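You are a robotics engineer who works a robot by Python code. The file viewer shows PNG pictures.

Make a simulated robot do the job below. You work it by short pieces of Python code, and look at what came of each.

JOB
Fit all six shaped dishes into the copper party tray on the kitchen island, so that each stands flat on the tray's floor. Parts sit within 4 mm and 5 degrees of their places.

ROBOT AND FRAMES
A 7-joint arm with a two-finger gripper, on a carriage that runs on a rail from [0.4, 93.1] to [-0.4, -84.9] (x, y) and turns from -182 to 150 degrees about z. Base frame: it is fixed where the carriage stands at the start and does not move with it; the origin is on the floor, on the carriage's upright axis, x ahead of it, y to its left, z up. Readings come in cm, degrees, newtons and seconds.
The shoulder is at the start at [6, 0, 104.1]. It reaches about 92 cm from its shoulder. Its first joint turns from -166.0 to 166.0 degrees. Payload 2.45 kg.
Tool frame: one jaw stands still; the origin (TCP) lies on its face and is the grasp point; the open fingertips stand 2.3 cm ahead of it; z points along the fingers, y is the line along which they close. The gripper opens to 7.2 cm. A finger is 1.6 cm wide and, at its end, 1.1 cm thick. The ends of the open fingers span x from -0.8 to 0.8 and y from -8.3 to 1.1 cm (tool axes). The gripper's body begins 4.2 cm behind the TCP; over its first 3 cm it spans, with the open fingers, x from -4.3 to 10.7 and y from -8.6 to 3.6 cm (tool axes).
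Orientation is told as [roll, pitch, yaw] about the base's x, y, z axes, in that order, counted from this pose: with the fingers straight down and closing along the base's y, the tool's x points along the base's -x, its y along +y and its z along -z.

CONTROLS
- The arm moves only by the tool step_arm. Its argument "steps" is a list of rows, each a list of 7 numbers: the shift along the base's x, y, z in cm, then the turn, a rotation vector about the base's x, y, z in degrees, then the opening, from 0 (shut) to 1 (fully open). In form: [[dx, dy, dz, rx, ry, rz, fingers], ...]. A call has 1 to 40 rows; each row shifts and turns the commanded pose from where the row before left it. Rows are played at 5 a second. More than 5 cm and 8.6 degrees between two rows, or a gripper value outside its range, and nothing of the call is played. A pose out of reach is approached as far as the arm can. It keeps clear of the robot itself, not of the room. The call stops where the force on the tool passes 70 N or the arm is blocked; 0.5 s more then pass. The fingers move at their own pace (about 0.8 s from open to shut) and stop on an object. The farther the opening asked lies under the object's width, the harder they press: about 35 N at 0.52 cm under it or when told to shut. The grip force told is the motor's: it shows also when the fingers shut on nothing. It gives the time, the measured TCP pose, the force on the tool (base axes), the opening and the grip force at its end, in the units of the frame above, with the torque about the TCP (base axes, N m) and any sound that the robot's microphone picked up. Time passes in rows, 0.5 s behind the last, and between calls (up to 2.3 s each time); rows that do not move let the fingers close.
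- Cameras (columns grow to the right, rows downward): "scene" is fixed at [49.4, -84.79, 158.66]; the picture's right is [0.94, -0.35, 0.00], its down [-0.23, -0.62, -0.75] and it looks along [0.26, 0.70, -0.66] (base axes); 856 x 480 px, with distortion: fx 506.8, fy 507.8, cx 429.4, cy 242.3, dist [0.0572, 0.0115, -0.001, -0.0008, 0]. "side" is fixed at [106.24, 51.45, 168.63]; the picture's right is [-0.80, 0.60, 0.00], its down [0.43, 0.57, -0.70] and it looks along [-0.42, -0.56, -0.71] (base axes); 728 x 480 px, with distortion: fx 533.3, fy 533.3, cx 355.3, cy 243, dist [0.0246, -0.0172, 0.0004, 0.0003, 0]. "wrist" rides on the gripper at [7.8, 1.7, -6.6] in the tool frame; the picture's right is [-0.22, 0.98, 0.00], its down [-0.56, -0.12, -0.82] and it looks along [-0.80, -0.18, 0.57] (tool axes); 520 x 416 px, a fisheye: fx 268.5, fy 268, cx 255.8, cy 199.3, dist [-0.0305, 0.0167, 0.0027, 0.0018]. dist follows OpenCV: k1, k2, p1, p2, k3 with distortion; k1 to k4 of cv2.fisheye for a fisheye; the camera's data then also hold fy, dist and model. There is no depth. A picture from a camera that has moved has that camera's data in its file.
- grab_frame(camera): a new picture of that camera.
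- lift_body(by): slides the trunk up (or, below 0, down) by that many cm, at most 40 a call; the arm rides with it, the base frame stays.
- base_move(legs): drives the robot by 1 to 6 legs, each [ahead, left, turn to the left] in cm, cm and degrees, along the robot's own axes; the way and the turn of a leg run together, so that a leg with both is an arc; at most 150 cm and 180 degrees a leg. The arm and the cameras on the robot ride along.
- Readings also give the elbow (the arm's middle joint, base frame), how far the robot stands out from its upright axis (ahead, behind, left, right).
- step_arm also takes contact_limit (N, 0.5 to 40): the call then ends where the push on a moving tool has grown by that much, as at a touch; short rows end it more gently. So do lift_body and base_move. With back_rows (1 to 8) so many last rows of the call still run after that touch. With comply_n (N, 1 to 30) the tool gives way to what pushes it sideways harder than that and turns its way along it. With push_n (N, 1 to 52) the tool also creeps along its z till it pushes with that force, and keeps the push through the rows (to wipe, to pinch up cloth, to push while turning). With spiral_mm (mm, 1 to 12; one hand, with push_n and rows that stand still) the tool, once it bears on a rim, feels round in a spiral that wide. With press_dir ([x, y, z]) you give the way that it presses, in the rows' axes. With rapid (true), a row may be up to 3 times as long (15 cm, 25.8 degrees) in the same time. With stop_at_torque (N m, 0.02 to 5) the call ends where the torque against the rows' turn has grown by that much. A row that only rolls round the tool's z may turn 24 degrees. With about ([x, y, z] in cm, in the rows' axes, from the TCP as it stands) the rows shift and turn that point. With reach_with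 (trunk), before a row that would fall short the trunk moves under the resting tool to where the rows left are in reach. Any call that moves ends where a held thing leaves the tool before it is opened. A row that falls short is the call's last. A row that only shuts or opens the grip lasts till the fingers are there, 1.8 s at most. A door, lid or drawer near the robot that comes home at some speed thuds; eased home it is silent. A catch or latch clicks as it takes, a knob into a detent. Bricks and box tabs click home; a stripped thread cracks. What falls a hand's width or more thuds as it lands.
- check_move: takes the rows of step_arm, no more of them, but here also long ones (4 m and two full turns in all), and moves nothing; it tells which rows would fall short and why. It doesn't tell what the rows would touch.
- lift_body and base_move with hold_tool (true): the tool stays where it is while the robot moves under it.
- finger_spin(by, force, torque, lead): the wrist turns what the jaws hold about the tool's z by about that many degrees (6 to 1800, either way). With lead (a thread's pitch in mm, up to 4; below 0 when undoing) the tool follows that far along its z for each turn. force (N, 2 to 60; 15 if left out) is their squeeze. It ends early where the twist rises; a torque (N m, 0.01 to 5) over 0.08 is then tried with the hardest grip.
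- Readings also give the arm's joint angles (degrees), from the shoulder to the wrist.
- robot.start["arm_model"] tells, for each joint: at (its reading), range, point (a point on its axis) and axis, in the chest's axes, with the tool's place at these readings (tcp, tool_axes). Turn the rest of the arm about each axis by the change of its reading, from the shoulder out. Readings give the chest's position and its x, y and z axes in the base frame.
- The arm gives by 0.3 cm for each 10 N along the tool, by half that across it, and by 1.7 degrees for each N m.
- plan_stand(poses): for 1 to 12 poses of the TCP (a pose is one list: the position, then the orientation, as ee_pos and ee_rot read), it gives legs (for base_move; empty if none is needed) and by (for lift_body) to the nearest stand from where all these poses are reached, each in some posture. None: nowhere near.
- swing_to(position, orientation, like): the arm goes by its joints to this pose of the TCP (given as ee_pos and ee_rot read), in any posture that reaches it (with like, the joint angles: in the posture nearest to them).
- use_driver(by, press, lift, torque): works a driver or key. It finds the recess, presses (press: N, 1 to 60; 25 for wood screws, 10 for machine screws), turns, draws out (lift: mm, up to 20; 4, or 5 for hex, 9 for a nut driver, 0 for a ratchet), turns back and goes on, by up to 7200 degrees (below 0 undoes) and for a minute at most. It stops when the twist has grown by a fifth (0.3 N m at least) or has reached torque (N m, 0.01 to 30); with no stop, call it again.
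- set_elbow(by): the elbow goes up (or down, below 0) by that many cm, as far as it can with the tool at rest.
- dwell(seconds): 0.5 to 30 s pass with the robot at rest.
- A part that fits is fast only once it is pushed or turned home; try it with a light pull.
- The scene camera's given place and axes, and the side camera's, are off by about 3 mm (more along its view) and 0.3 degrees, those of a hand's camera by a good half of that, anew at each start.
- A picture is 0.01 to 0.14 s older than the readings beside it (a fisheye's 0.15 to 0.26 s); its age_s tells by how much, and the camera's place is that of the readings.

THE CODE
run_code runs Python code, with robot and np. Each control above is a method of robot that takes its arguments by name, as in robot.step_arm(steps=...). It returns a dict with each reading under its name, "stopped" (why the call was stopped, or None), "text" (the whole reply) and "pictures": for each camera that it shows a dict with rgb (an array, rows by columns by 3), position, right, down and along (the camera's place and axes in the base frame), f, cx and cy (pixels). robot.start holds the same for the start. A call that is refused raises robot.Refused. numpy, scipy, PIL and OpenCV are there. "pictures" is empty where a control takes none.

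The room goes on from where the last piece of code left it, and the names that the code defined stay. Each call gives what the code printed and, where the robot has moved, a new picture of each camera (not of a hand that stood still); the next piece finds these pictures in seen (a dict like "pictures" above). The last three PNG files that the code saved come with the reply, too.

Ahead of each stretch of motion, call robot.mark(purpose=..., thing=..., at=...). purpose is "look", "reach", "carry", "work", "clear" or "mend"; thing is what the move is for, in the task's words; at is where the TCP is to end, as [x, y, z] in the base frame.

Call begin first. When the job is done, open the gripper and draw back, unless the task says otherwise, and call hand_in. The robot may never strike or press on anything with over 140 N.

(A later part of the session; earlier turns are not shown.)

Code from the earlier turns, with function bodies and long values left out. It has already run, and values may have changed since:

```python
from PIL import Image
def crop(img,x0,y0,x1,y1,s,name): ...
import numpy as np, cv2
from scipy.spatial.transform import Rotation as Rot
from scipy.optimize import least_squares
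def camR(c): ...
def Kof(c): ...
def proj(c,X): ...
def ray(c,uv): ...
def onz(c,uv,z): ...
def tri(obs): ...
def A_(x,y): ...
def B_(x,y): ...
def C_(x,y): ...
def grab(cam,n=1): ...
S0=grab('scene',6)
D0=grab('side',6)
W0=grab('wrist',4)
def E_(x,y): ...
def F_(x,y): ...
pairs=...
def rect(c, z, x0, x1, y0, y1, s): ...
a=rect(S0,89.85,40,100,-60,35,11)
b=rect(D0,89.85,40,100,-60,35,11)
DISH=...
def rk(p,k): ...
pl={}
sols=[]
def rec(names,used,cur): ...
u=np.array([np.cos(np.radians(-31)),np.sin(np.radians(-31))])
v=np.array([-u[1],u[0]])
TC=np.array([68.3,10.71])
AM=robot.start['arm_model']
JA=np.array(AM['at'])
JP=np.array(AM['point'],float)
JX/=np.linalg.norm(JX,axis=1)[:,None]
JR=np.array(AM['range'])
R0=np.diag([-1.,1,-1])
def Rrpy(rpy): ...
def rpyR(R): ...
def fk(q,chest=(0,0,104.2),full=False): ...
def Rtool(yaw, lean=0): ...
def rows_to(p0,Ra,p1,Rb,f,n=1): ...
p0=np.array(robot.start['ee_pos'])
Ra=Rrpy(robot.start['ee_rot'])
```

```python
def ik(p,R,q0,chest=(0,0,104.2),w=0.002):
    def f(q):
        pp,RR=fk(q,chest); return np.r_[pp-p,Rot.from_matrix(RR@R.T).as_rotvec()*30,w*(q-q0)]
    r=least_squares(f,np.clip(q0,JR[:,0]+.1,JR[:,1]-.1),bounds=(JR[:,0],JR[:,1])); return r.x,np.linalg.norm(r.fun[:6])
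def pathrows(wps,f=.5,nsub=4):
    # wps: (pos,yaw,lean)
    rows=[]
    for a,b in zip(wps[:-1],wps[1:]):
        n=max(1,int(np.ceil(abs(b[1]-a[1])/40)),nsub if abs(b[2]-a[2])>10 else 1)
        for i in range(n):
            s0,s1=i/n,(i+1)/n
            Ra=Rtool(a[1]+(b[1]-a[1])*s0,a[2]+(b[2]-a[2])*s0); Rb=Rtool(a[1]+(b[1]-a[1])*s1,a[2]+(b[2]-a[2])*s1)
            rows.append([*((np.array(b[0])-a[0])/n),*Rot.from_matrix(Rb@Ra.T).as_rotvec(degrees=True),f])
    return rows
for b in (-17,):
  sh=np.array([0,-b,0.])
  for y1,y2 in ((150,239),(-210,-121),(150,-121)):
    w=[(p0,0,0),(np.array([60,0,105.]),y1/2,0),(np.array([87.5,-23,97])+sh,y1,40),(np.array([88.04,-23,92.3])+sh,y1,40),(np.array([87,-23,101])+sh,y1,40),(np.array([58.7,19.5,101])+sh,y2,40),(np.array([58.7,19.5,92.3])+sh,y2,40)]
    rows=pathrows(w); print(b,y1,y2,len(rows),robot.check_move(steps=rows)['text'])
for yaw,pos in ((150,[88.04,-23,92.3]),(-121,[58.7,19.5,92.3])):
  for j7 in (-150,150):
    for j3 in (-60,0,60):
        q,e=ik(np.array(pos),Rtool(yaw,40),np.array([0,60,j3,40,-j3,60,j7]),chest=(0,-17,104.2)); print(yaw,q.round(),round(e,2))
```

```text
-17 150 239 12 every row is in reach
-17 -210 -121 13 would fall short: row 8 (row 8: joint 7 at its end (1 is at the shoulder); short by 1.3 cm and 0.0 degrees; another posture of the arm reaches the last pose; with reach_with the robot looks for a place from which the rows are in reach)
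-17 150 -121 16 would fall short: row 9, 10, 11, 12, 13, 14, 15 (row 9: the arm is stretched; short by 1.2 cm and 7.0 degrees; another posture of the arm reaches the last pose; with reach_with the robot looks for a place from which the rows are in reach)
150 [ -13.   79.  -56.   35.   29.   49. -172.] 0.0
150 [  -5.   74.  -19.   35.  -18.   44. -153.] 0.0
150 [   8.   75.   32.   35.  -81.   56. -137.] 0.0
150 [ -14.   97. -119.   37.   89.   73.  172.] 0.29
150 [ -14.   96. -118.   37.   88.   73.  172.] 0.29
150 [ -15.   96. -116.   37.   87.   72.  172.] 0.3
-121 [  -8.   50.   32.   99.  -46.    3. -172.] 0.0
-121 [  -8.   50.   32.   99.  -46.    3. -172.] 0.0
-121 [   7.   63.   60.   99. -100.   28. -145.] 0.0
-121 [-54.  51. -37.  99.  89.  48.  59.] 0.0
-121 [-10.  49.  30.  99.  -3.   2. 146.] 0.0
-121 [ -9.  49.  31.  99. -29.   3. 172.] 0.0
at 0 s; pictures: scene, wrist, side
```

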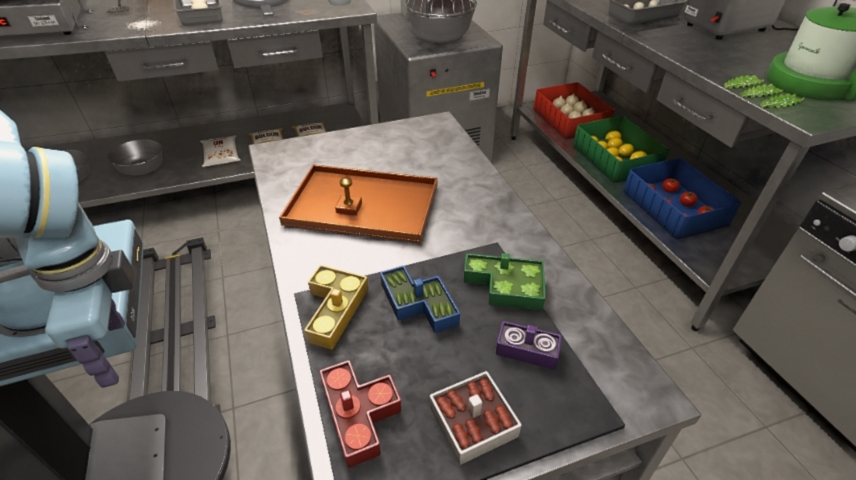

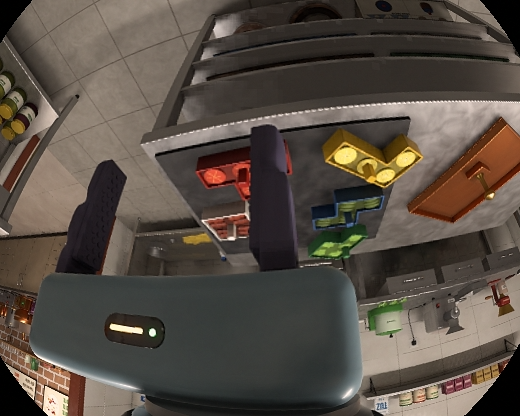

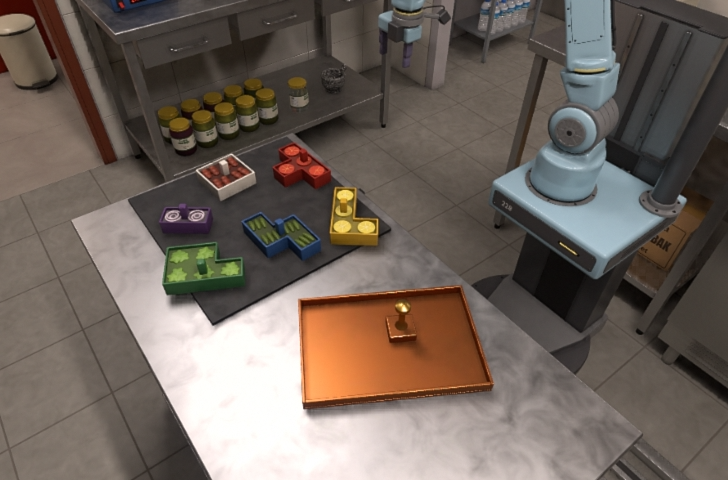

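```python
from scipy.ndimage import map_coordinates, gaussian_filter1d, gaussian_filter
PAR=dict(p=5.1,g=0.2,t=0.3,H=3.45,K=6.0,kw=1.4,zmat=86.4,
 tx=68.3,ty=10.71,tyaw=-31.,tz=86.4,tH=1.85,tc=0.15,tt=0.5,bw=4.8,bH=1.85)
PRI={}
for n,d in DISH.items():
    PAR[n+'x'],PAR[n+'y']=d['pos']; PAR[n+'a']=d['yaw']
for c in ('scene','side','wrist'):
    for i in range(6): PAR[f'{c}{i}']=0.
    s=0.58 if c=='wrist' else 1
    for i in range(6): PRI[f'{c}{i}']=(0,s*(0.3 if i!=2 else 0.5))
def outline(cells):
    S=set(cells); E={}
    for x,y in cells:
        if (x,y-1) not in S: E[(x,y)]=(x+1,y)
        if (x+1,y) not in S: E[(x+1,y)]=(x+1,y+1)
        if (x,y+1) not in S: E[(x+1,y+1)]=(x,y+1)
        if (x-1,y) not in S: E[(x,y+1)]=(x,y)
    a=min(E); V=[a]
    while E[V[-1]]!=a: V.append(E[V[-1]])
    V=np.array(V,float); out=[];nn=[]
    for i in range(len(V)):
        d0=V[i]-V[i-1]; d1=V[(i+1)%len(V)]-V[i]
        if abs(d0@d1)<.5: out.append(V[i]-.5); nn.append(np.array([-d0[1],d0[0]])+np.array([-d1[1],d1[0]]))
    return np.array(out),np.array(nn)
for n,d in DISH.items():
    o,nn=outline(d['cells']); d['o']=o-d['knob']; d['n']=nn
SQ=np.array([[-1,-1],[1,-1],[1,1],[-1,1.]])
def loop(V,z): 
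    A=np.c_[V,np.full(len(V),z)]; return np.stack([A,np.roll(A,-1,0)],1)
def vert(V,z0,z1): return np.stack([np.c_[V,np.full(len(V),z0)],np.c_[V,np.full(len(V),z1)]],1)
def geom(n,q):
    # returns edges (N,2,3), kinds
    if n=='T':
        h=np.array([3*q['p']+q['tc'],2*q['p']+q['tc']]); I=SQ*h; O=SQ*(h+q['tt']); Bk=SQ*q['bw']/2+np.array([-.5,-.5])*q['p']
        parts=[('to',loop(O,q['tH'])),('ti',loop(I,q['tH'])),('fi',loop(I,0)),('bt',loop(Bk,q['bH'])),('bb',loop(Bk,0)),('bv',vert(Bk,0,q['bH']))]
    else:
        d=DISH[n]; O=d['o']*q['p']+d['n']*q['g']/2; I=O+d['n']*q['t']; Kn=SQ*q['kw']/2
        parts=[('to',loop(O,q['H'])),('ti',loop(I,q['H'])),('bo',loop(O,0)),('v',vert(O,0,q['H'])),('kt',loop(Kn,q['K'])),('kv',vert(Kn,q['H'],q['K']))]
    return np.concatenate([e for k,e in parts]),sum([[k]*len(e) for k,e in parts],[])
def boxes(n,q):
    if n=='T':
        a,b=3*q['p']+q['tc'],2*q['p']+q['tc']; t=q['tt']; H=q['tH']; c=-.5*q['p']; w=q['bw']/2
        return [((-a-t,-b-t,0),(a+t,-b,H)),((-a-t,b,0),(a+t,b+t,H)),((-a-t,-b,0),(-a,b,H)),((a,-b,0),(a+t,b,H)),((c-w,c-w,0),(c+w,c+w,q['bH'])),((c-.6,c-.6,0),(c+.6,c+.6,7)),((c-1.3,c-1.3,6.1),(c+1.3,c+1.3,8.8))]
    d=DISH[n]; S=set(d['cells']); B=[]; p=q['p']; g=q['g']/2
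    for x,y in S:
        cx,cy=(x-d['knob'][0])*p,(y-d['knob'][1])*p
        B.append(((cx-p/2+(g if (x-1,y) not in S else -.1),cy-p/2+g,0),(cx+p/2-(g if (x+1,y) not in S else -.1),cy+p/2-g,q['H'])))
        B.append(((cx-p/2+g,cy-p/2+(g if (x,y-1) not in S else -.1),0),(cx+p/2-g,cy+p/2-(g if (x,y+1) not in S else -.1),q['H'])))
    k=q['kw']/2; B.append(((-k,-k,0),(k,k,q['K']))); return B
def Rz(a): a=np.radians(a); return np.array([[np.cos(a),-np.sin(a),0],[np.sin(a),np.cos(a),0],[0,0,1]])
def pose(key,q):
    # key: 'T' tray, 'Y' on the mat, 'Y1' in the tray, 'Yh..' free 6-dof
    if key=='T': return Rz(q['tyaw'])@Rot.from_rotvec([q.get('trx',0),q.get('try',0),0],degrees=True).as_matrix(),np.array([q['tx'],q['ty'],q['tz']])
    if len(key)==1: return Rz(q[key+'a']),np.array([q[key+'x'],q[key+'y'],q['zmat']])
    if key[1]=='h':
        R=Rot.from_rotvec([q[key+'rx'],q[key+'ry'],0],degrees=True).as_matrix()@Rz(q[key+'a'])
        return R,np.array([q[key+'x'],q[key+'y'],q[key+'z']])
    return Rz(q[key+'a']),np.array([q[key+'x'],q[key+'y'],q['tz']])
def ccam(V,q):
    c=V['cam']; n=V['name']; R=camR(c); d=np.array([q[f'{n}{i}'] for i in range(6)])
    if 'id' in V and V['id']+'0' in q: d=d+np.array([q[V['id']+str(i)] for i in range(6)])
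    R2=Rot.from_rotvec(d[3:],degrees=True).as_matrix()@R
    o=dict(c); o['position']=c['position']+d[:3]@R; o['right'],o['down'],o['along']=R2; return o
def visible(X,C,keys,q,eps=0.03):
    ok=np.ones(len(X),bool)
    for k in keys:
        R,t=pose(k,q); x=(X-t)@R; c=(C-t)@R; d=c-x; d[np.abs(d)<1e-9]=1e-9
        for lo,hi in boxes(k[0],q):
            lo=np.array(lo)+eps; hi=np.array(hi)-eps
            t0=(lo-x)/d; t1=(hi-x)/d; tn=np.minimum(t0,t1).max(1); tf=np.maximum(t0,t1).min(1)
            ok&=~((tf>np.maximum(tn,0))&(tn<1))
    return ok
def wedges(k,q):
    E,kinds=geom(k[0],q); R,t=pose(k,q); return E@R.T+t,kinds
def samples(V,q,keys=None,step=0.5,margin=0.3):
    c=ccam(V,q); out=[]; h,w=c['rgb'].shape[:2]
    for k in (keys or V['keys']):
        E,kinds=wedges(k,q); ei=[];s=[]
        for i,e in enumerate(E):
            L=np.linalg.norm(e[1]-e[0]); n=max(2,int((L-2*margin)/step)+1)
            ei+=[i]*n; s+=list(np.linspace(margin/L,1-margin/L,n))
        ei=np.array(ei); s=np.array(s); X=E[ei,0]+(E[ei,1]-E[ei,0])*s[:,None]
        uv=proj(c,X); ok=visible(X,c['position'],V['keys'],q)&(uv[:,0]>4)&(uv[:,0]<w-5)&(uv[:,1]>4)&(uv[:,1]<h-5)
        ok&=((X-c['position'])@c['along']>0)
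        if V.get('mask') is not None:
            ui=np.clip(uv.round().astype(int),0,[w-1,h-1]); ok&=~V['mask'][ui[:,1],ui[:,0]]
        T=proj(c,X+(E[ei,1]-E[ei,0])*1e-3)-uv; T/=np.linalg.norm(T,axis=1)[:,None]+1e-12
        out.append(dict(k=k,ei=ei[ok],s=s[ok],uv=uv[ok],N=np.c_[-T[ok,1],T[ok,0]],kind=np.array(kinds)[ei[ok]],X=X[ok]))
    return out
def match(V,q,w,keys=None,skip=()):
    img=V['cam'].get('flt'); img=V['cam']['rgb'].astype(float) if img is None else img
    M=[]; off=np.arange(-w-1.5,w+1.51,.25)
    for S in samples(V,q,keys,step=V.get('step',0.5)):
        if len(S['s'])==0: continue
        T=np.c_[S['N'][:,1],-S['N'][:,0]]; prof=0
        for a in (-1.5,-.75,0,.75,1.5):
            pts=S['uv'][:,None]+S['N'][:,None]*off[None,:,None]+a*T[:,None]
            prof=prof+np.stack([map_coordinates(img[...,ch],[pts[...,1],pts[...,0]],order=1,mode='nearest') for ch in range(3)],-1)/5
        g=np.linalg.norm(gaussian_filter1d(prof,1.6,axis=1,order=1),axis=2)*4
        pk=np.zeros_like(g,bool); pk[:,1:-1]=(g[:,1:-1]>g[:,:-2])&(g[:,1:-1]>=g[:,2:]); pk&=np.abs(off)<=w
        sc=np.where(pk,np.sqrt(g)*np.exp(-.5*(off/(w*.6))**2),0); j=np.clip(sc.argmax(1),1,len(off)-2); r=np.arange(len(j))
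        a,b,c_=g[r,j-1],g[r,j],g[r,j+1]; dl=off[j]+.25*.5*(a-c_)/np.minimum(a-2*b+c_,-1e-9)
        ok=(sc.max(1)>0)&(b>6)&~np.isin(S['kind'],skip)
        M.append(dict(V=V,k=S['k'],ei=S['ei'][ok],s=S['s'][ok],N=S['N'][ok],uv=(S['uv']+S['N']*dl[:,None])[ok],w=(np.clip(b/25,.3,1)*V.get('w',1))[ok],kind=S['kind'][ok],X=S['X'][ok]))
    return M
def resid(M,q):
    cs={}; es={}; out=[]
    for m in M:
        if id(m['V']) not in cs: cs[id(m['V'])]=ccam(m['V'],q)
        if m['k'] not in es: es[m['k']]=wedges(m['k'],q)[0]
        E=es[m['k']]; X=E[m['ei'],0]+(E[m['ei'],1]-E[m['ei'],0])*m['s'][:,None]
        out.append(((proj(cs[id(m['V'])],X)-m['uv'])*m['N']).sum(1) if len(X) else np.zeros(0))
    return out
def fit(views,free,q,ws=(3,2,1.5,1.2),keys=None,pri=None,skip=(),verbose=True):
    q=dict(q); pri={**PRI,**(pri or {})}; q00=dict(q)
    for w in ws:
        M=sum([match(V,q,w*V.get('ws',1),[k for k in V['keys'] if keys is None or k in keys],skip) for V in views if keys is None or set(keys)&set(V['keys'])],[])
        W=np.concatenate([m['w'] for m in M])
        def f(x):
            qq={**q,**dict(zip(free,x))}; r=np.concatenate(resid(M,qq)); s=max(.4,w/4)
            r=np.sign(r)*s*np.sqrt(np.log1p((r/s)**2))
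            return np.r_[r*W,[(qq[k]-pri[k][0])/pri[k][1] if k in pri else (qq[k]-q00[k])/10 for k in free]]
        r=least_squares(f,[q[k] for k in free],method='lm',max_nfev=8*(len(free)+1),x_scale=1.,diff_step=None); q.update(zip(free,r.x))
    rr=np.concatenate(resid(M,q)); sd=np.sqrt(np.diag(np.linalg.inv(r.jac.T@r.jac)))
    if verbose: print('n',len(rr),'mad',np.median(np.abs(rr)).round(3),{k:(round(float(q[k]),2),round(float(s),2)) for k,s in zip(free,sd)})
    fit.M=M
    return q
def overlay(V,q,box=None,s=3,name='a.png',keys=None):
    img=V['cam']['rgb']; x0,y0,x1,y1=box or (0,0,img.shape[1],img.shape[0])
    im=cv2.resize(img[y0:y1,x0:x1],None,fx=s,fy=s,interpolation=cv2.INTER_CUBIC).copy()
    for S in samples(V,q,keys,step=0.25,margin=0.02):
        for p_ in S['uv']:
            cv2.circle(im,(int(((p_[0]-x0+.5)*s-.5)*16),int(((p_[1]-y0+.5)*s-.5)*16)),14,(0,255,255),-1,cv2.LINE_AA,4)
    if name: Image.fromarray(im).save(name)
    return im
ALL=list('YBGRWP')+['T']
m0=np.zeros((416,520),np.uint8); cv2.fillPoly(m0,[np.array([[246,120],[286,120],[304,264],[365,268],[370,416],[0,416],[0,150],[130,150],[110,270],[246,268]])],1)
VS=dict(cam=S0,name='scene',keys=ALL,w=.5,step=.7); VD=dict(cam=D0,name='side',keys=ALL,w=.5,step=.7); VW0=dict(cam=W0,name='wrist',keys=ALL,mask=m0>0,w=.7)
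dp=[n+a for n in 'YBGRWP' for a in 'xya']; tp=['tx','ty','tyaw']
Q=fit([VS,VD],dp+tp,PAR,ws=(3,2),skip=('ti',))
cams=[f'{c}{i}' for c in ('scene','side','wrist') for i in range(6)]
Q=fit([VS,VD,VW0],dp+tp+cams,Q,ws=(4,3,2),skip=('ti',))
Q=fit([VS,VD,VW0],dp+tp+cams+['p','g','t','H','K','kw','zmat','tz','tH','tc','tt','bw','bH'],Q,ws=(1.5,1.2,1.0))
overlay(VS,Q,(270,150,590,480),4,'a.png'); overlay(VD,Q,(150,130,510,420),4,'b.png'); overlay(VW0,Q,(180,100,520,280),4,'c.png')
```

```text
n 2042 mad 0.442 {'Yx': (55.39, 0.06), 'Yy': (-20.97, 0.08), 'Ya': (50.6, 0.58), 'Bx': (70.01, 0.04), 'By': (-23.85, 0.08), 'Ba': (1.57, 0.52), 'Gx': (88.06, 0.07), 'Gy': (-23.08, 0.09), 'Ga': (-28.76, 0.79), 'Rx': (52.41, 0.04), 'Ry': (-41.66, 0.07), 'Ra': (2.4, 0.41), 'Wx': (69.83, 0.06), 'Wy': (-49.17, 0.06), 'Wa': (4.38, 0.73), 'Px': (83.96, 0.08), 'Py': (-40.41, 0.09), 'Pa': (-38.08, 1.54), 'tx': (68.32, 0.04), 'ty': (10.69, 0.04), 'tyaw': (-30.93, 0.23)}
n 3013 mad 0.412 {'Yx': (55.06, 0.19), 'Yy': (-21.39, 0.17), 'Ya': (50.96, 0.39), 'Bx': (69.65, 0.19), 'By': (-24.15, 0.18), 'Ba': (1.85, 0.47), 'Gx': (87.61, 0.21), 'Gy': (-23.53, 0.2), 'Ga': (-28.41, 0.62), 'Rx': (52.12, 0.19), 'Ry': (-42.06, 0.18), 'Ra': (2.67, 0.39), 'Wx': (69.61, 0.2), 'Wy': (-49.45, 0.19), 'Wa': (4.61, 0.7), 'Px': (83.62, 0.21), 'Py': (-40.73, 0.21), 'Pa': (-37.38, 1.52), 'tx': (67.76, 0.21), 'ty': (10.17, 0.19), 'tyaw': (-30.77, 0.24), 'scene0': (-0.04, 0.23), 'scene1': (0.01, 0.21), 'scene2': (-0.25, 0.23), 'scene3': (0.17, 0.12), 'scene4': (0.12, 0.13), 'scene5': (0.19, 0.16), 'side0': (0.04, 0.26), 'side1': (-0.23, 0.23), 'side2': (1.0, 0.22), 'side3': (-0.11, 0.12), 'side4': (0.02, 0.12), 'side5': (-0.02, 0.15), 'wrist0': (0.15, 0.15), 'wrist1': (0.16, 0.12), 'wrist2': (-0.01, 0.18), 'wrist3': (0.15, 0.09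), 'wrist4': (-0.12, 0.12), 'wrist5': (-0.21, 0.09)}
n 4295 mad 0.215 {'Yx': (55.12, 0.19), 'Yy': (-21.46, 0.17), 'Ya': (50.69, 0.28), 'Bx': (69.82, 0.21), 'By': (-24.2, 0.18), 'Ba': (1.49, 0.35), 'Gx': (87.97, 0.25), 'Gy': (-23.52, 0.2), 'Ga': (-28.08, 0.49), 'Rx': (52.11, 0.19), 'Ry': (-42.3, 0.18), 'Ra': (2.68, 0.39), 'Wx': (69.77, 0.21), 'Wy': (-49.75, 0.19), 'Wa': (4.82, 0.49), 'Px': (83.96, 0.24), 'Py': (-40.97, 0.21), 'Pa': (-37.73, 1.1), 'tx': (67.98, 0.22), 'ty': (10.34, 0.22), 'tyaw': (-30.75, 0.2), 'scene0': (0.01, 0.24), 'scene1': (0.06, 0.21), 'scene2': (-0.79, 0.29), 'scene3': (0.3, 0.11), 'scene4': (0.01, 0.12), 'scene5': (0.18, 0.13), 'side0': (-0.0, 0.25), 'side1': (-0.04, 0.24), 'side2': (0.33, 0.4), 'side3': (-0.04, 0.11), 'side4': (0.05, 0.12), 'side5': (-0.05, 0.13), 'wrist0': (0.12, 0.15), 'wrist1': (-0.01, 0.16), 'wrist2': (0.1, 0.21), 'wrist3': (0.11, 0.08), 'wrist4': (-0.12, 0.12), 'wrist5': (-0.11, 0.09), 'p': (5.18, 0.03), 'g': (0.11, 0.05), 't': (0.39, 0.02), 'H': (3.22, 0.05), 'K': (5.87, 0.08), 'kw': (1.45, 0.06), 'zmat': (86.21, 0.22), 'tz': (86.03, 0.23), 'tH': (1.76, 0.06), 'tc': (0.09, 0.07), 'tt': (0.45, 0.05), 'bw': (4.88, 0.12), 'bH': (1.65, 0.12)}
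at 0 s; pictures: a.png, b.png, c.png
```

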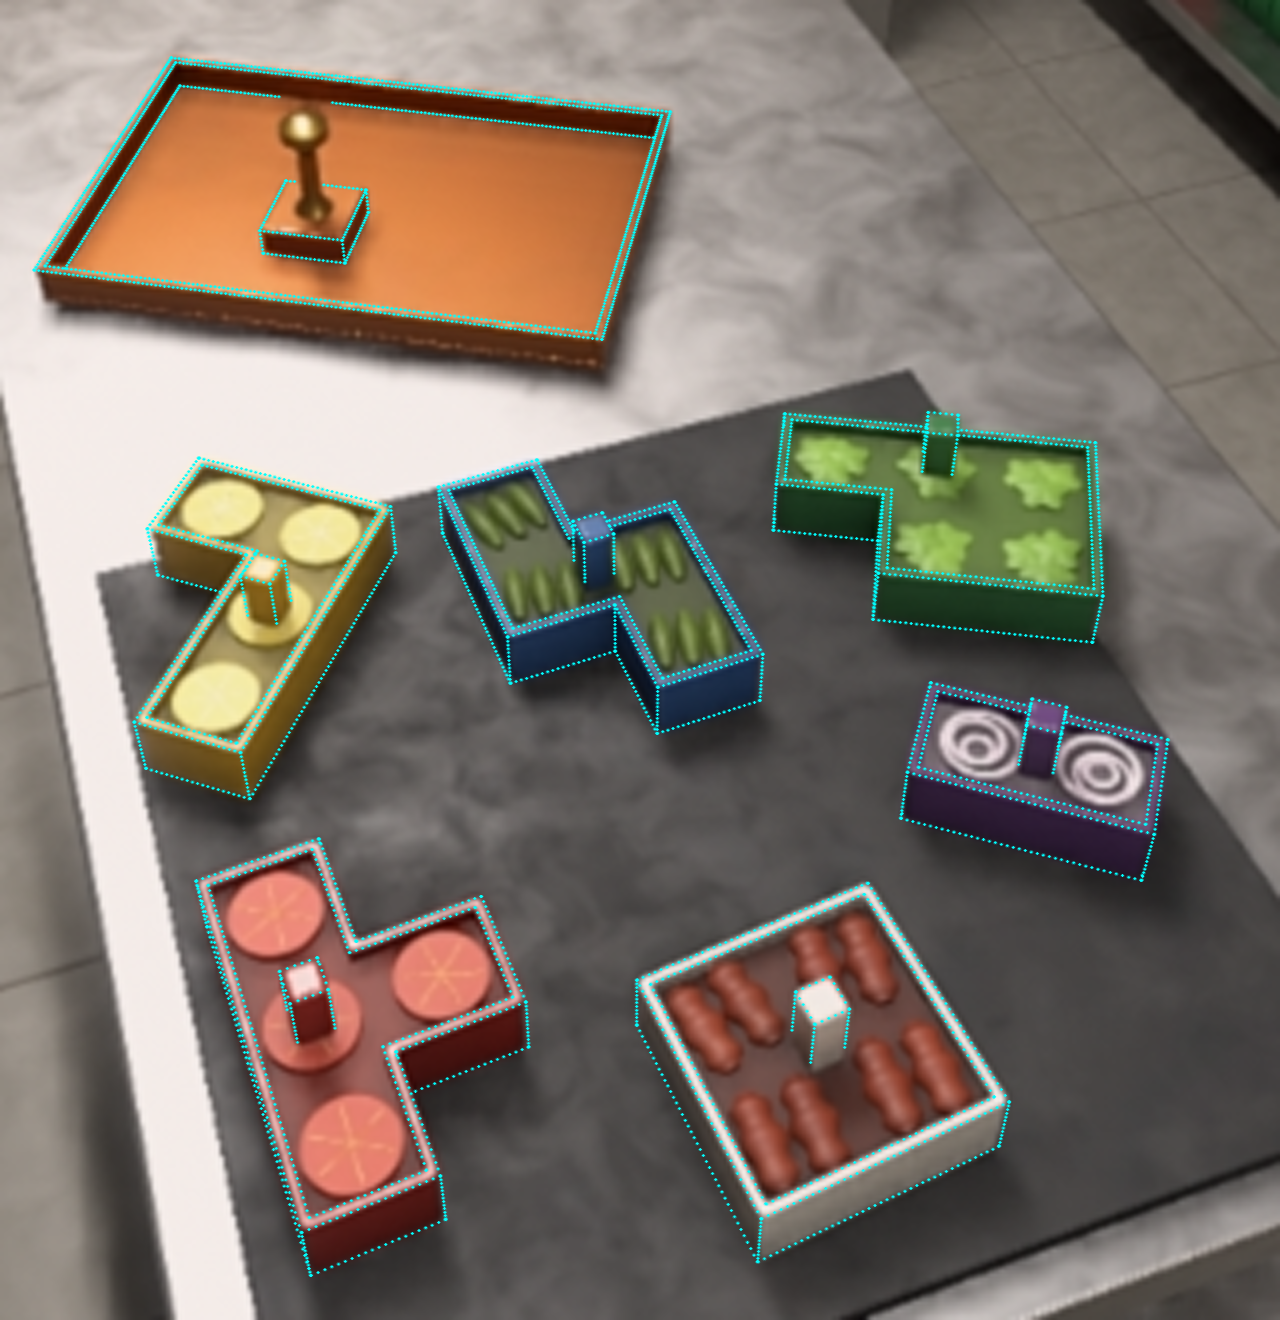

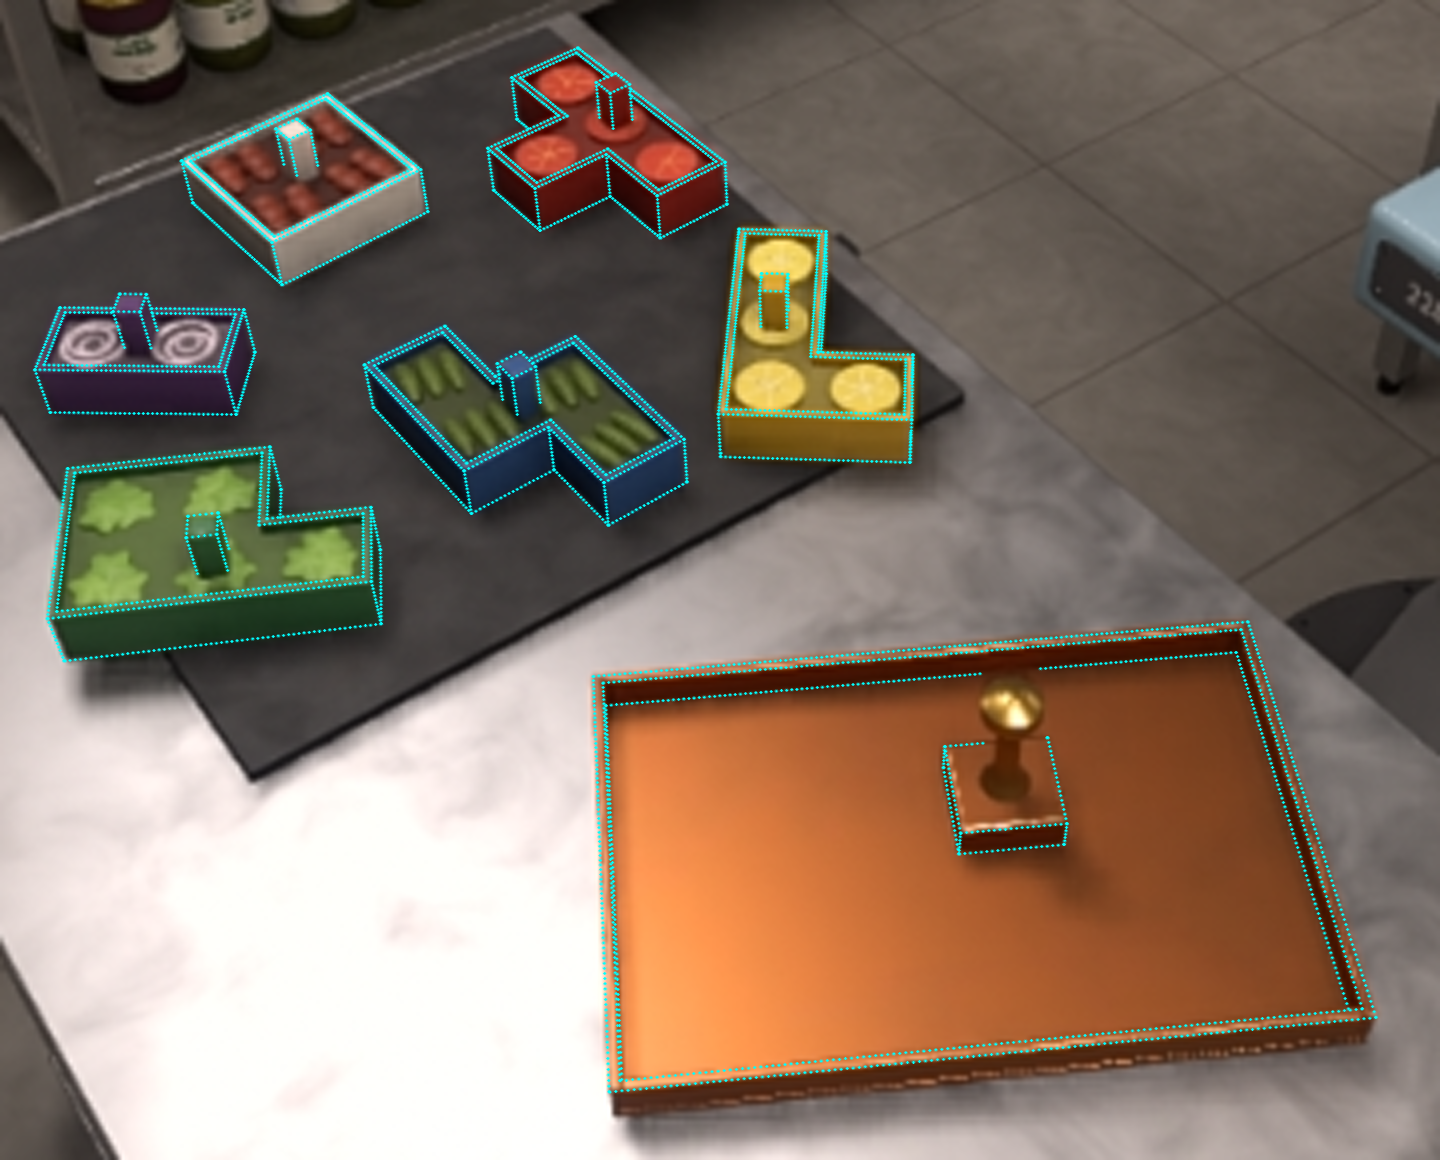

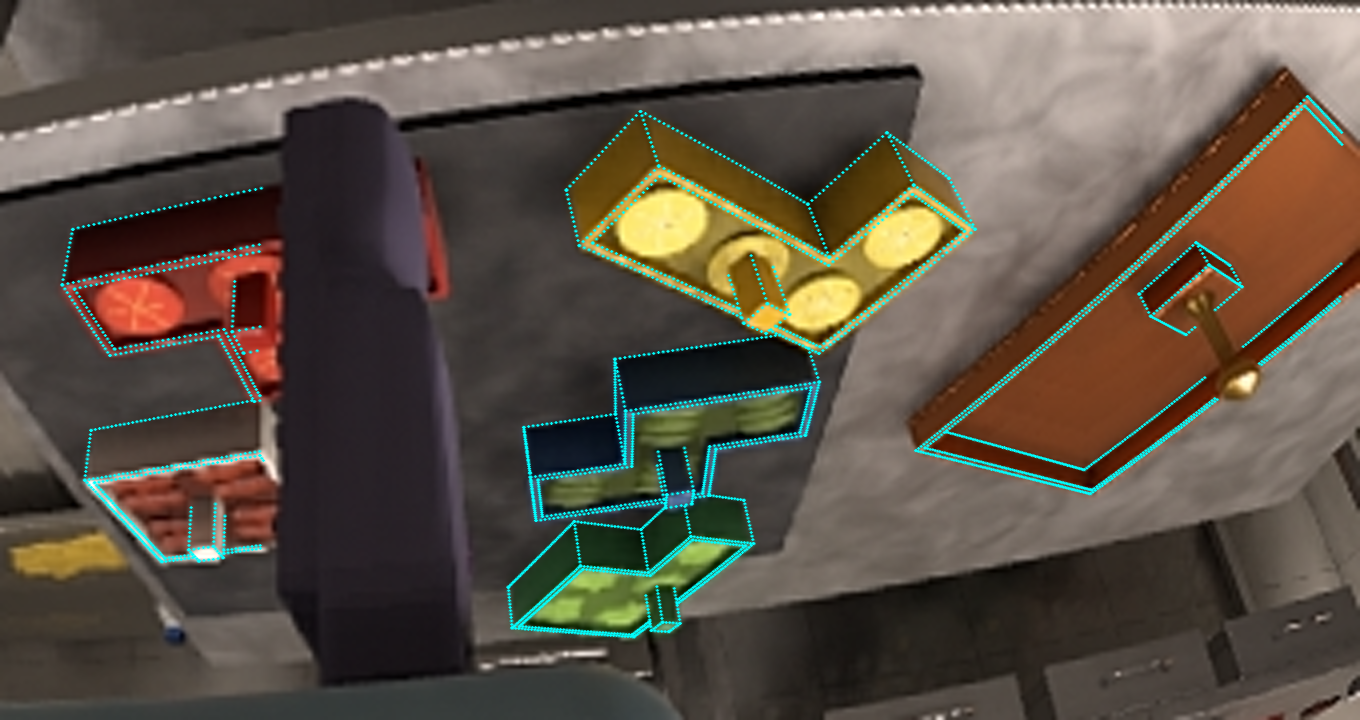

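```python
ST=dict(robot.start)
def upd(r,show=True):
    global ST
    ST={**ST,**r}
    if show: print({k:r[k] for k in ('stopped','time','ee_pos','ee_rot','ft_force','torque','opening','grip_force','joint angles','elbow','chest position') if k in r}, [l for l in r['text'].split('\n') if 'sound' in l.lower() or 'short' in l.lower()])
    return r
def cur(): return np.array(ST['ee_pos'],float),Rrpy(ST['ee_rot'])
def curyl():
    e=ST['ee_rot']; return e[2],e[1]
def plan(wps,f0=None,vmax=4.0,wmax=8.0,acc=1.4,rnd=2.5,start=None):
    """wps: (pos,yaw,lean,fingers[,roll]); yaw is unwrapped, counted on from the present yaw; corners are rounded"""
    p,R=start or cur(); e=rpyR(R); y=e[2]
    y=y+360*round((plan.yaw-y)/360)
    f0=ST['opening']/7.22 if f0 is None else f0
    A=np.array([[*p,y,e[1],f0,e[0]]]+[[*w[0],w[1],w[2],w[3],w[4] if len(w)>4 else 0] for w in wps],float)
    def met(D): return np.maximum(np.linalg.norm(D[...,:3],axis=-1),np.hypot(D[...,3],D[...,4])*vmax/wmax)+1e-6
    L=met(np.diff(A,axis=0)); S=np.r_[0,np.cumsum(L)]
    pts=[A[0]]
    for i in range(1,len(A)-1):
        r=min(rnd,L[i-1]/2,L[i]/2); a=A[i]+(A[i-1]-A[i])*r/L[i-1]; b=A[i]+(A[i+1]-A[i])*r/L[i]
        pts+=[(1-t)**2*a+2*t*(1-t)*A[i]+t*t*b for t in np.linspace(0,1,9)]
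    pts=np.array(pts+[A[-1]]); S=np.r_[0,np.cumsum(met(np.diff(pts,axis=0)))]
    n=1
    while True:
        sp=np.minimum(vmax,np.minimum(acc*(np.arange(n)+.6),acc*(n-np.arange(n)-.5)))
        if sp.sum()>=S[-1]: break
        n+=1
    s=np.r_[0,np.cumsum(sp)]*S[-1]/sp.sum(); B=np.stack([np.interp(s,S,pts[:,j]) for j in range(7)],1)
    Rs=[Rrpy([b[6],b[4],b[3]]) for b in B]
    plan.pend=A[-1,3]; plan.B=B
    return [[*map(float,B[i+1,:3]-B[i,:3]),*map(float,Rot.from_matrix(Rs[i+1]@Rs[i].T).as_rotvec(degrees=True)),float(np.clip(B[i+1,5],0,1))] for i in range(n)]
plan.yaw=0
def go(rows,**kw):
    c=robot.check_move(steps=rows)['text']
    if 'every row' not in c: print('CHECK:',c); raise RuntimeError('reach')
    r=upd(robot.step_arm(steps=rows,**kw)); plan.yaw=plan.pend; return r
def tcp_for(n,q,yaw,gap,z,kw=1.4):
    return np.array([q[n+'x'],q[n+'y'],z])+Rtool(yaw)[:,1]*(kw/2+gap)
ya=Q['Ya']; tgt=tcp_for('Y',Q,ya,0.6,98.0)
robot.mark(purpose='reach',thing='yellow L-shaped dish',at=tgt.tolist())
rows=plan([(tgt+[-2,-1,4],ya,0,.45),(tgt,ya,0,.45)]); print(len(rows),tgt,ya)
r=go(rows)
W1=grab('wrist',3); print(W1['position'])
crop(W1['rgb'],0,0,520,416,2.5,'a.png')
```

```text
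12 [ 54.11847503 -20.63466305  98.        ] 50.69319670264776
{'stopped': None, 'time': 3.0, 'ee_pos': [54.06, -20.61, 97.92], 'ee_rot': [0.0, -0.1, 50.7], 'ft_force': [1.2, 0.5, 0.1], 'torque': [0.01, 0.05, 0.0], 'opening': 3.23, 'grip_force': 0.2, 'joint angles': [45.6, 38.4, 33.1, 98.7, -41.7, 59.2, -68.1], 'elbow': [27.14, -18.53, 134.1], 'chest position': [0.0, -0.0, 104.26]} []
[ 47.82 -25.44 104.64]
at 3 s; pictures: scene, wrist, side, a.png
```

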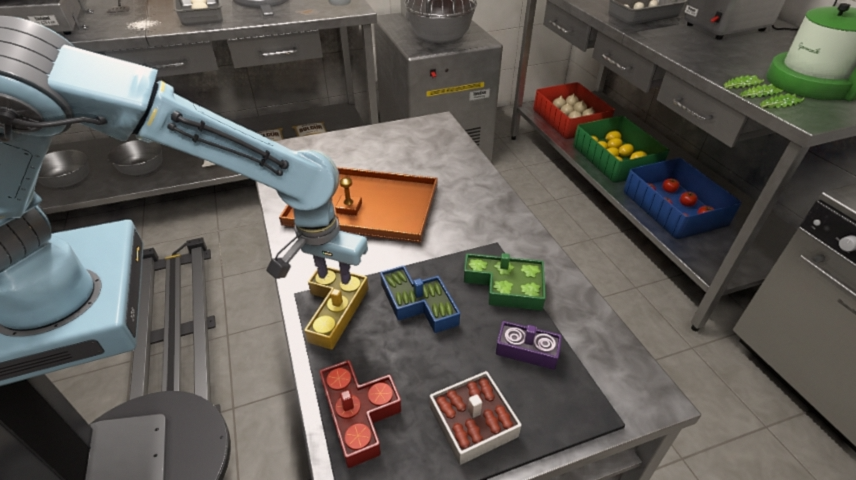

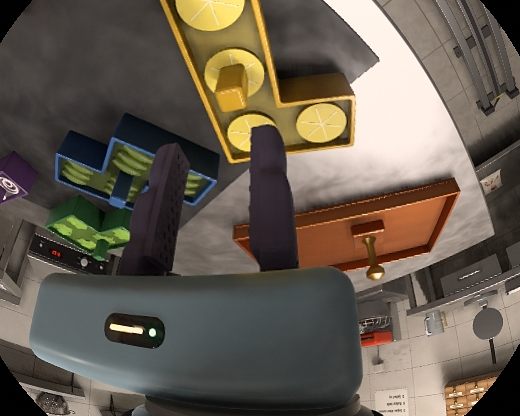

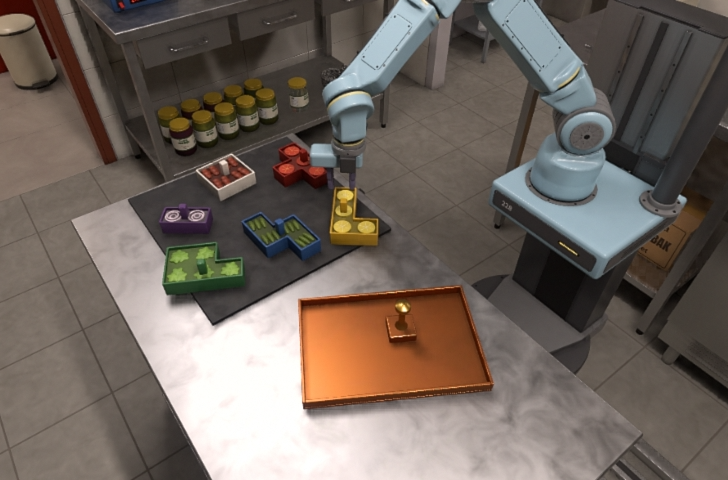

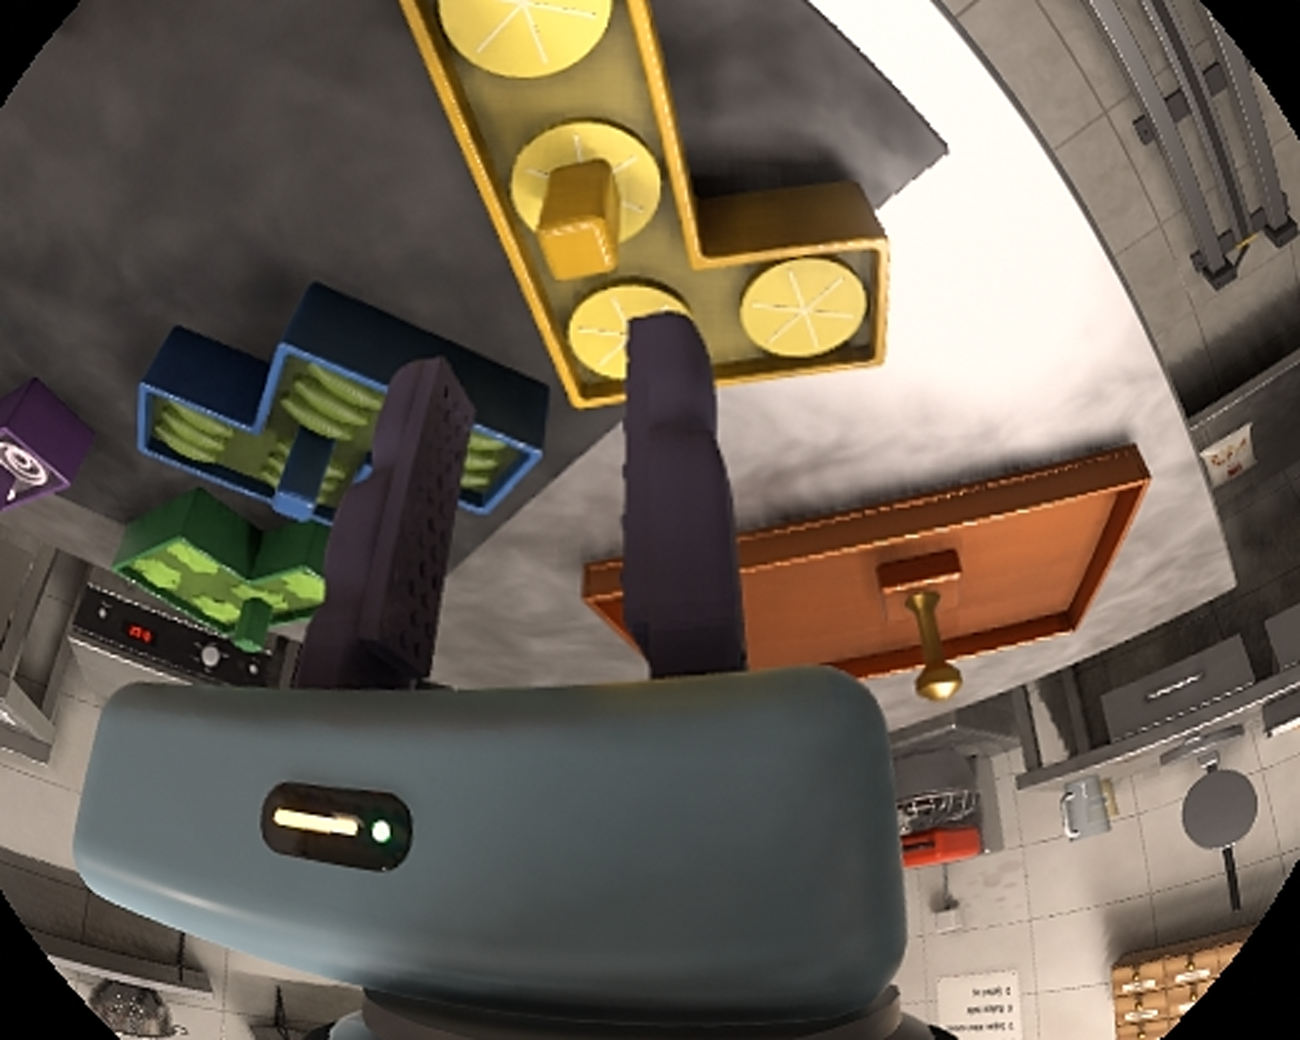

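```python
def toolcam(c=None):
    c=W1; p,R=np.array([54.06,-20.61,97.92]),Rrpy([0,-.1,50.7]); o=dict(c)
    o['position']=(c['position']-p)@R; o['right'],o['down'],o['along']=camR(c)@R; return o
CT=toolcam(); print(CT['position'],camR(CT))
def gmask(op):
    m=np.zeros((416,520),np.uint8)
    cv2.fillPoly(m,[np.array([[248,124],[268,121],[281,130],[289,155],[290,172],[297,205],[301,264],[335,263],[358,280],[366,380],[380,416],[0,416],[26,340],[36,280],[52,270],[180,272],[256,268],[246,245]])],1)
    pts=[]
    for x in (-.85,.85):
        for z,t in ((2.35,1.1),(0,1.3),(-2,1.7),(-4.4,1.9)):
            pts+=[(x,-op+.05,z),(x,-op-t,z)]
    h=cv2.convexHull(proj(CT,pts).round().astype(np.int32)); m2=np.zeros_like(m); cv2.fillConvexPoly(m2,h,1)
    m=m|cv2.dilate(m2,np.ones((7,7),np.uint8))
    yy,xx=np.mgrid[:416,:520]; m[np.hypot(xx-256,yy-203)>285]=1
    return cv2.dilate(m,np.ones((5,5),np.uint8))>0
_geom=geom
def geom(n,q):
    if n=='T': return _geom(n,q)
    d=DISH[n]; O=d['o']*q['p']+d['n']*q['g']/2; I=O+d['n']*q['t']; Kn=SQ*[q[n+'ka']/2,q[n+'kb']/2]
    parts=[('to',loop(O,q['H'])),('ti',loop(I,q['H'])),('bo',loop(O,0)),('v',vert(O,0,q['H'])),('kt',loop(Kn,q['K'])),('kv',vert(Kn,q['H'],q['K']))]
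    return np.concatenate([e for k,e in parts]),sum([[k]*len(e) for k,e in parts],[])
_boxes=boxes
def boxes(n,q):
    B=_boxes(n,q)
    if n!='T': a,b=q[n+'ka']/2,q[n+'kb']/2; B[-1]=((-a,-b,0),(a,b,q['K']))
    return B
for n in 'YBGRWP': Q[n+'ka']=Q[n+'kb']=1.3
kp=[n+a for n in 'YBGRWP' for a in ('ka','kb')]
VW1=dict(cam=W1,name='wrist',keys=ALL,mask=gmask(3.23),w=1,ws=1.5)
dims=['p','g','t','H','K','zmat','tz','tH','tc','tt','bw','bH']
Q=fit([VS,VD,VW0,VW1],dp+tp+cams+['zmat','tz'],Q,ws=(3,2),verbose=False)
Q=fit([VS,VD,VW0,VW1],dp+tp+cams+dims+kp,Q,ws=(2,1.5,1.2,1.0))
im=overlay(VW1,Q,(0,0,520,300),3,None); mk=cv2.resize(VW1['mask'][:300].astype(np.uint8),None,fx=3,fy=3)>0; im[mk]=im[mk]//2+[60,0,0]; Image.fromarray(im).save('a.png')
overlay(VW1,Q,(150,0,370,180),6,'b.png')
```

```text
[ 7.67820454  1.76953329 -6.73341124] [[-2.17469931e-01  9.76066995e-01 -2.26433724e-04]
 [-5.58761297e-01 -1.24683485e-01 -8.19902336e-01]
 [-8.00307842e-01 -1.78177582e-01  5.72503369e-01]]
n 5328 mad 0.25 {'Yx': (54.74, 0.08), 'Yy': (-21.22, 0.07), 'Ya': (50.65, 0.15), 'Bx': (69.42, 0.1), 'By': (-23.92, 0.1), 'Ba': (1.63, 0.21), 'Gx': (87.49, 0.14), 'Gy': (-23.15, 0.13), 'Ga': (-27.75, 0.34), 'Rx': (51.77, 0.1), 'Ry': (-42.01, 0.1), 'Ra': (2.64, 0.34), 'Wx': (69.39, 0.13), 'Wy': (-49.41, 0.13), 'Wa': (5.03, 0.53), 'Px': (83.33, 0.15), 'Py': (-40.8, 0.14), 'Pa': (-37.9, 0.93), 'tx': (67.51, 0.09), 'ty': (10.52, 0.11), 'tyaw': (-30.67, 0.16), 'scene0': (-0.2, 0.2), 'scene1': (0.02, 0.19), 'scene2': (-0.69, 0.24), 'scene3': (0.13, 0.1), 'scene4': (0.18, 0.11), 'scene5': (0.19, 0.13), 'side0': (0.18, 0.22), 'side1': (-0.19, 0.21), 'side2': (0.38, 0.29), 'side3': (-0.14, 0.11), 'side4': (-0.1, 0.11), 'side5': (0.24, 0.12), 'wrist0': (0.34, 0.07), 'wrist1': (-0.12, 0.14), 'wrist2': (-0.2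, 0.12), 'wrist3': (0.23, 0.05), 'wrist4': (-0.18, 0.09), 'wrist5': (-0.18, 0.07), 'p': (5.17, 0.02), 'g': (0.17, 0.02), 't': (0.33, 0.01), 'H': (3.25, 0.03), 'K': (5.89, 0.04), 'zmat': (86.51, 0.18), 'tz': (86.48, 0.18), 'tH': (1.74, 0.03), 'tc': (0.15, 0.04), 'tt': (0.39, 0.03), 'bw': (4.81, 0.09), 'bH': (1.63, 0.06), 'Yka': (1.39, 0.07), 'Ykb': (1.44, 0.05), 'Bka': (1.46, 0.16), 'Bkb': (1.56, 0.07), 'Gka': (1.53, 0.21), 'Gkb': (1.52, 0.19), 'Rka': (1.54, 0.19), 'Rkb': (1.36, 0.19), 'Wka': (1.46, 0.2), 'Wkb': (1.51, 0.17), 'Pka': (1.39, 0.23), 'Pkb': (1.04, 0.59)}
at 3 s; pictures: a.png, b.png
```

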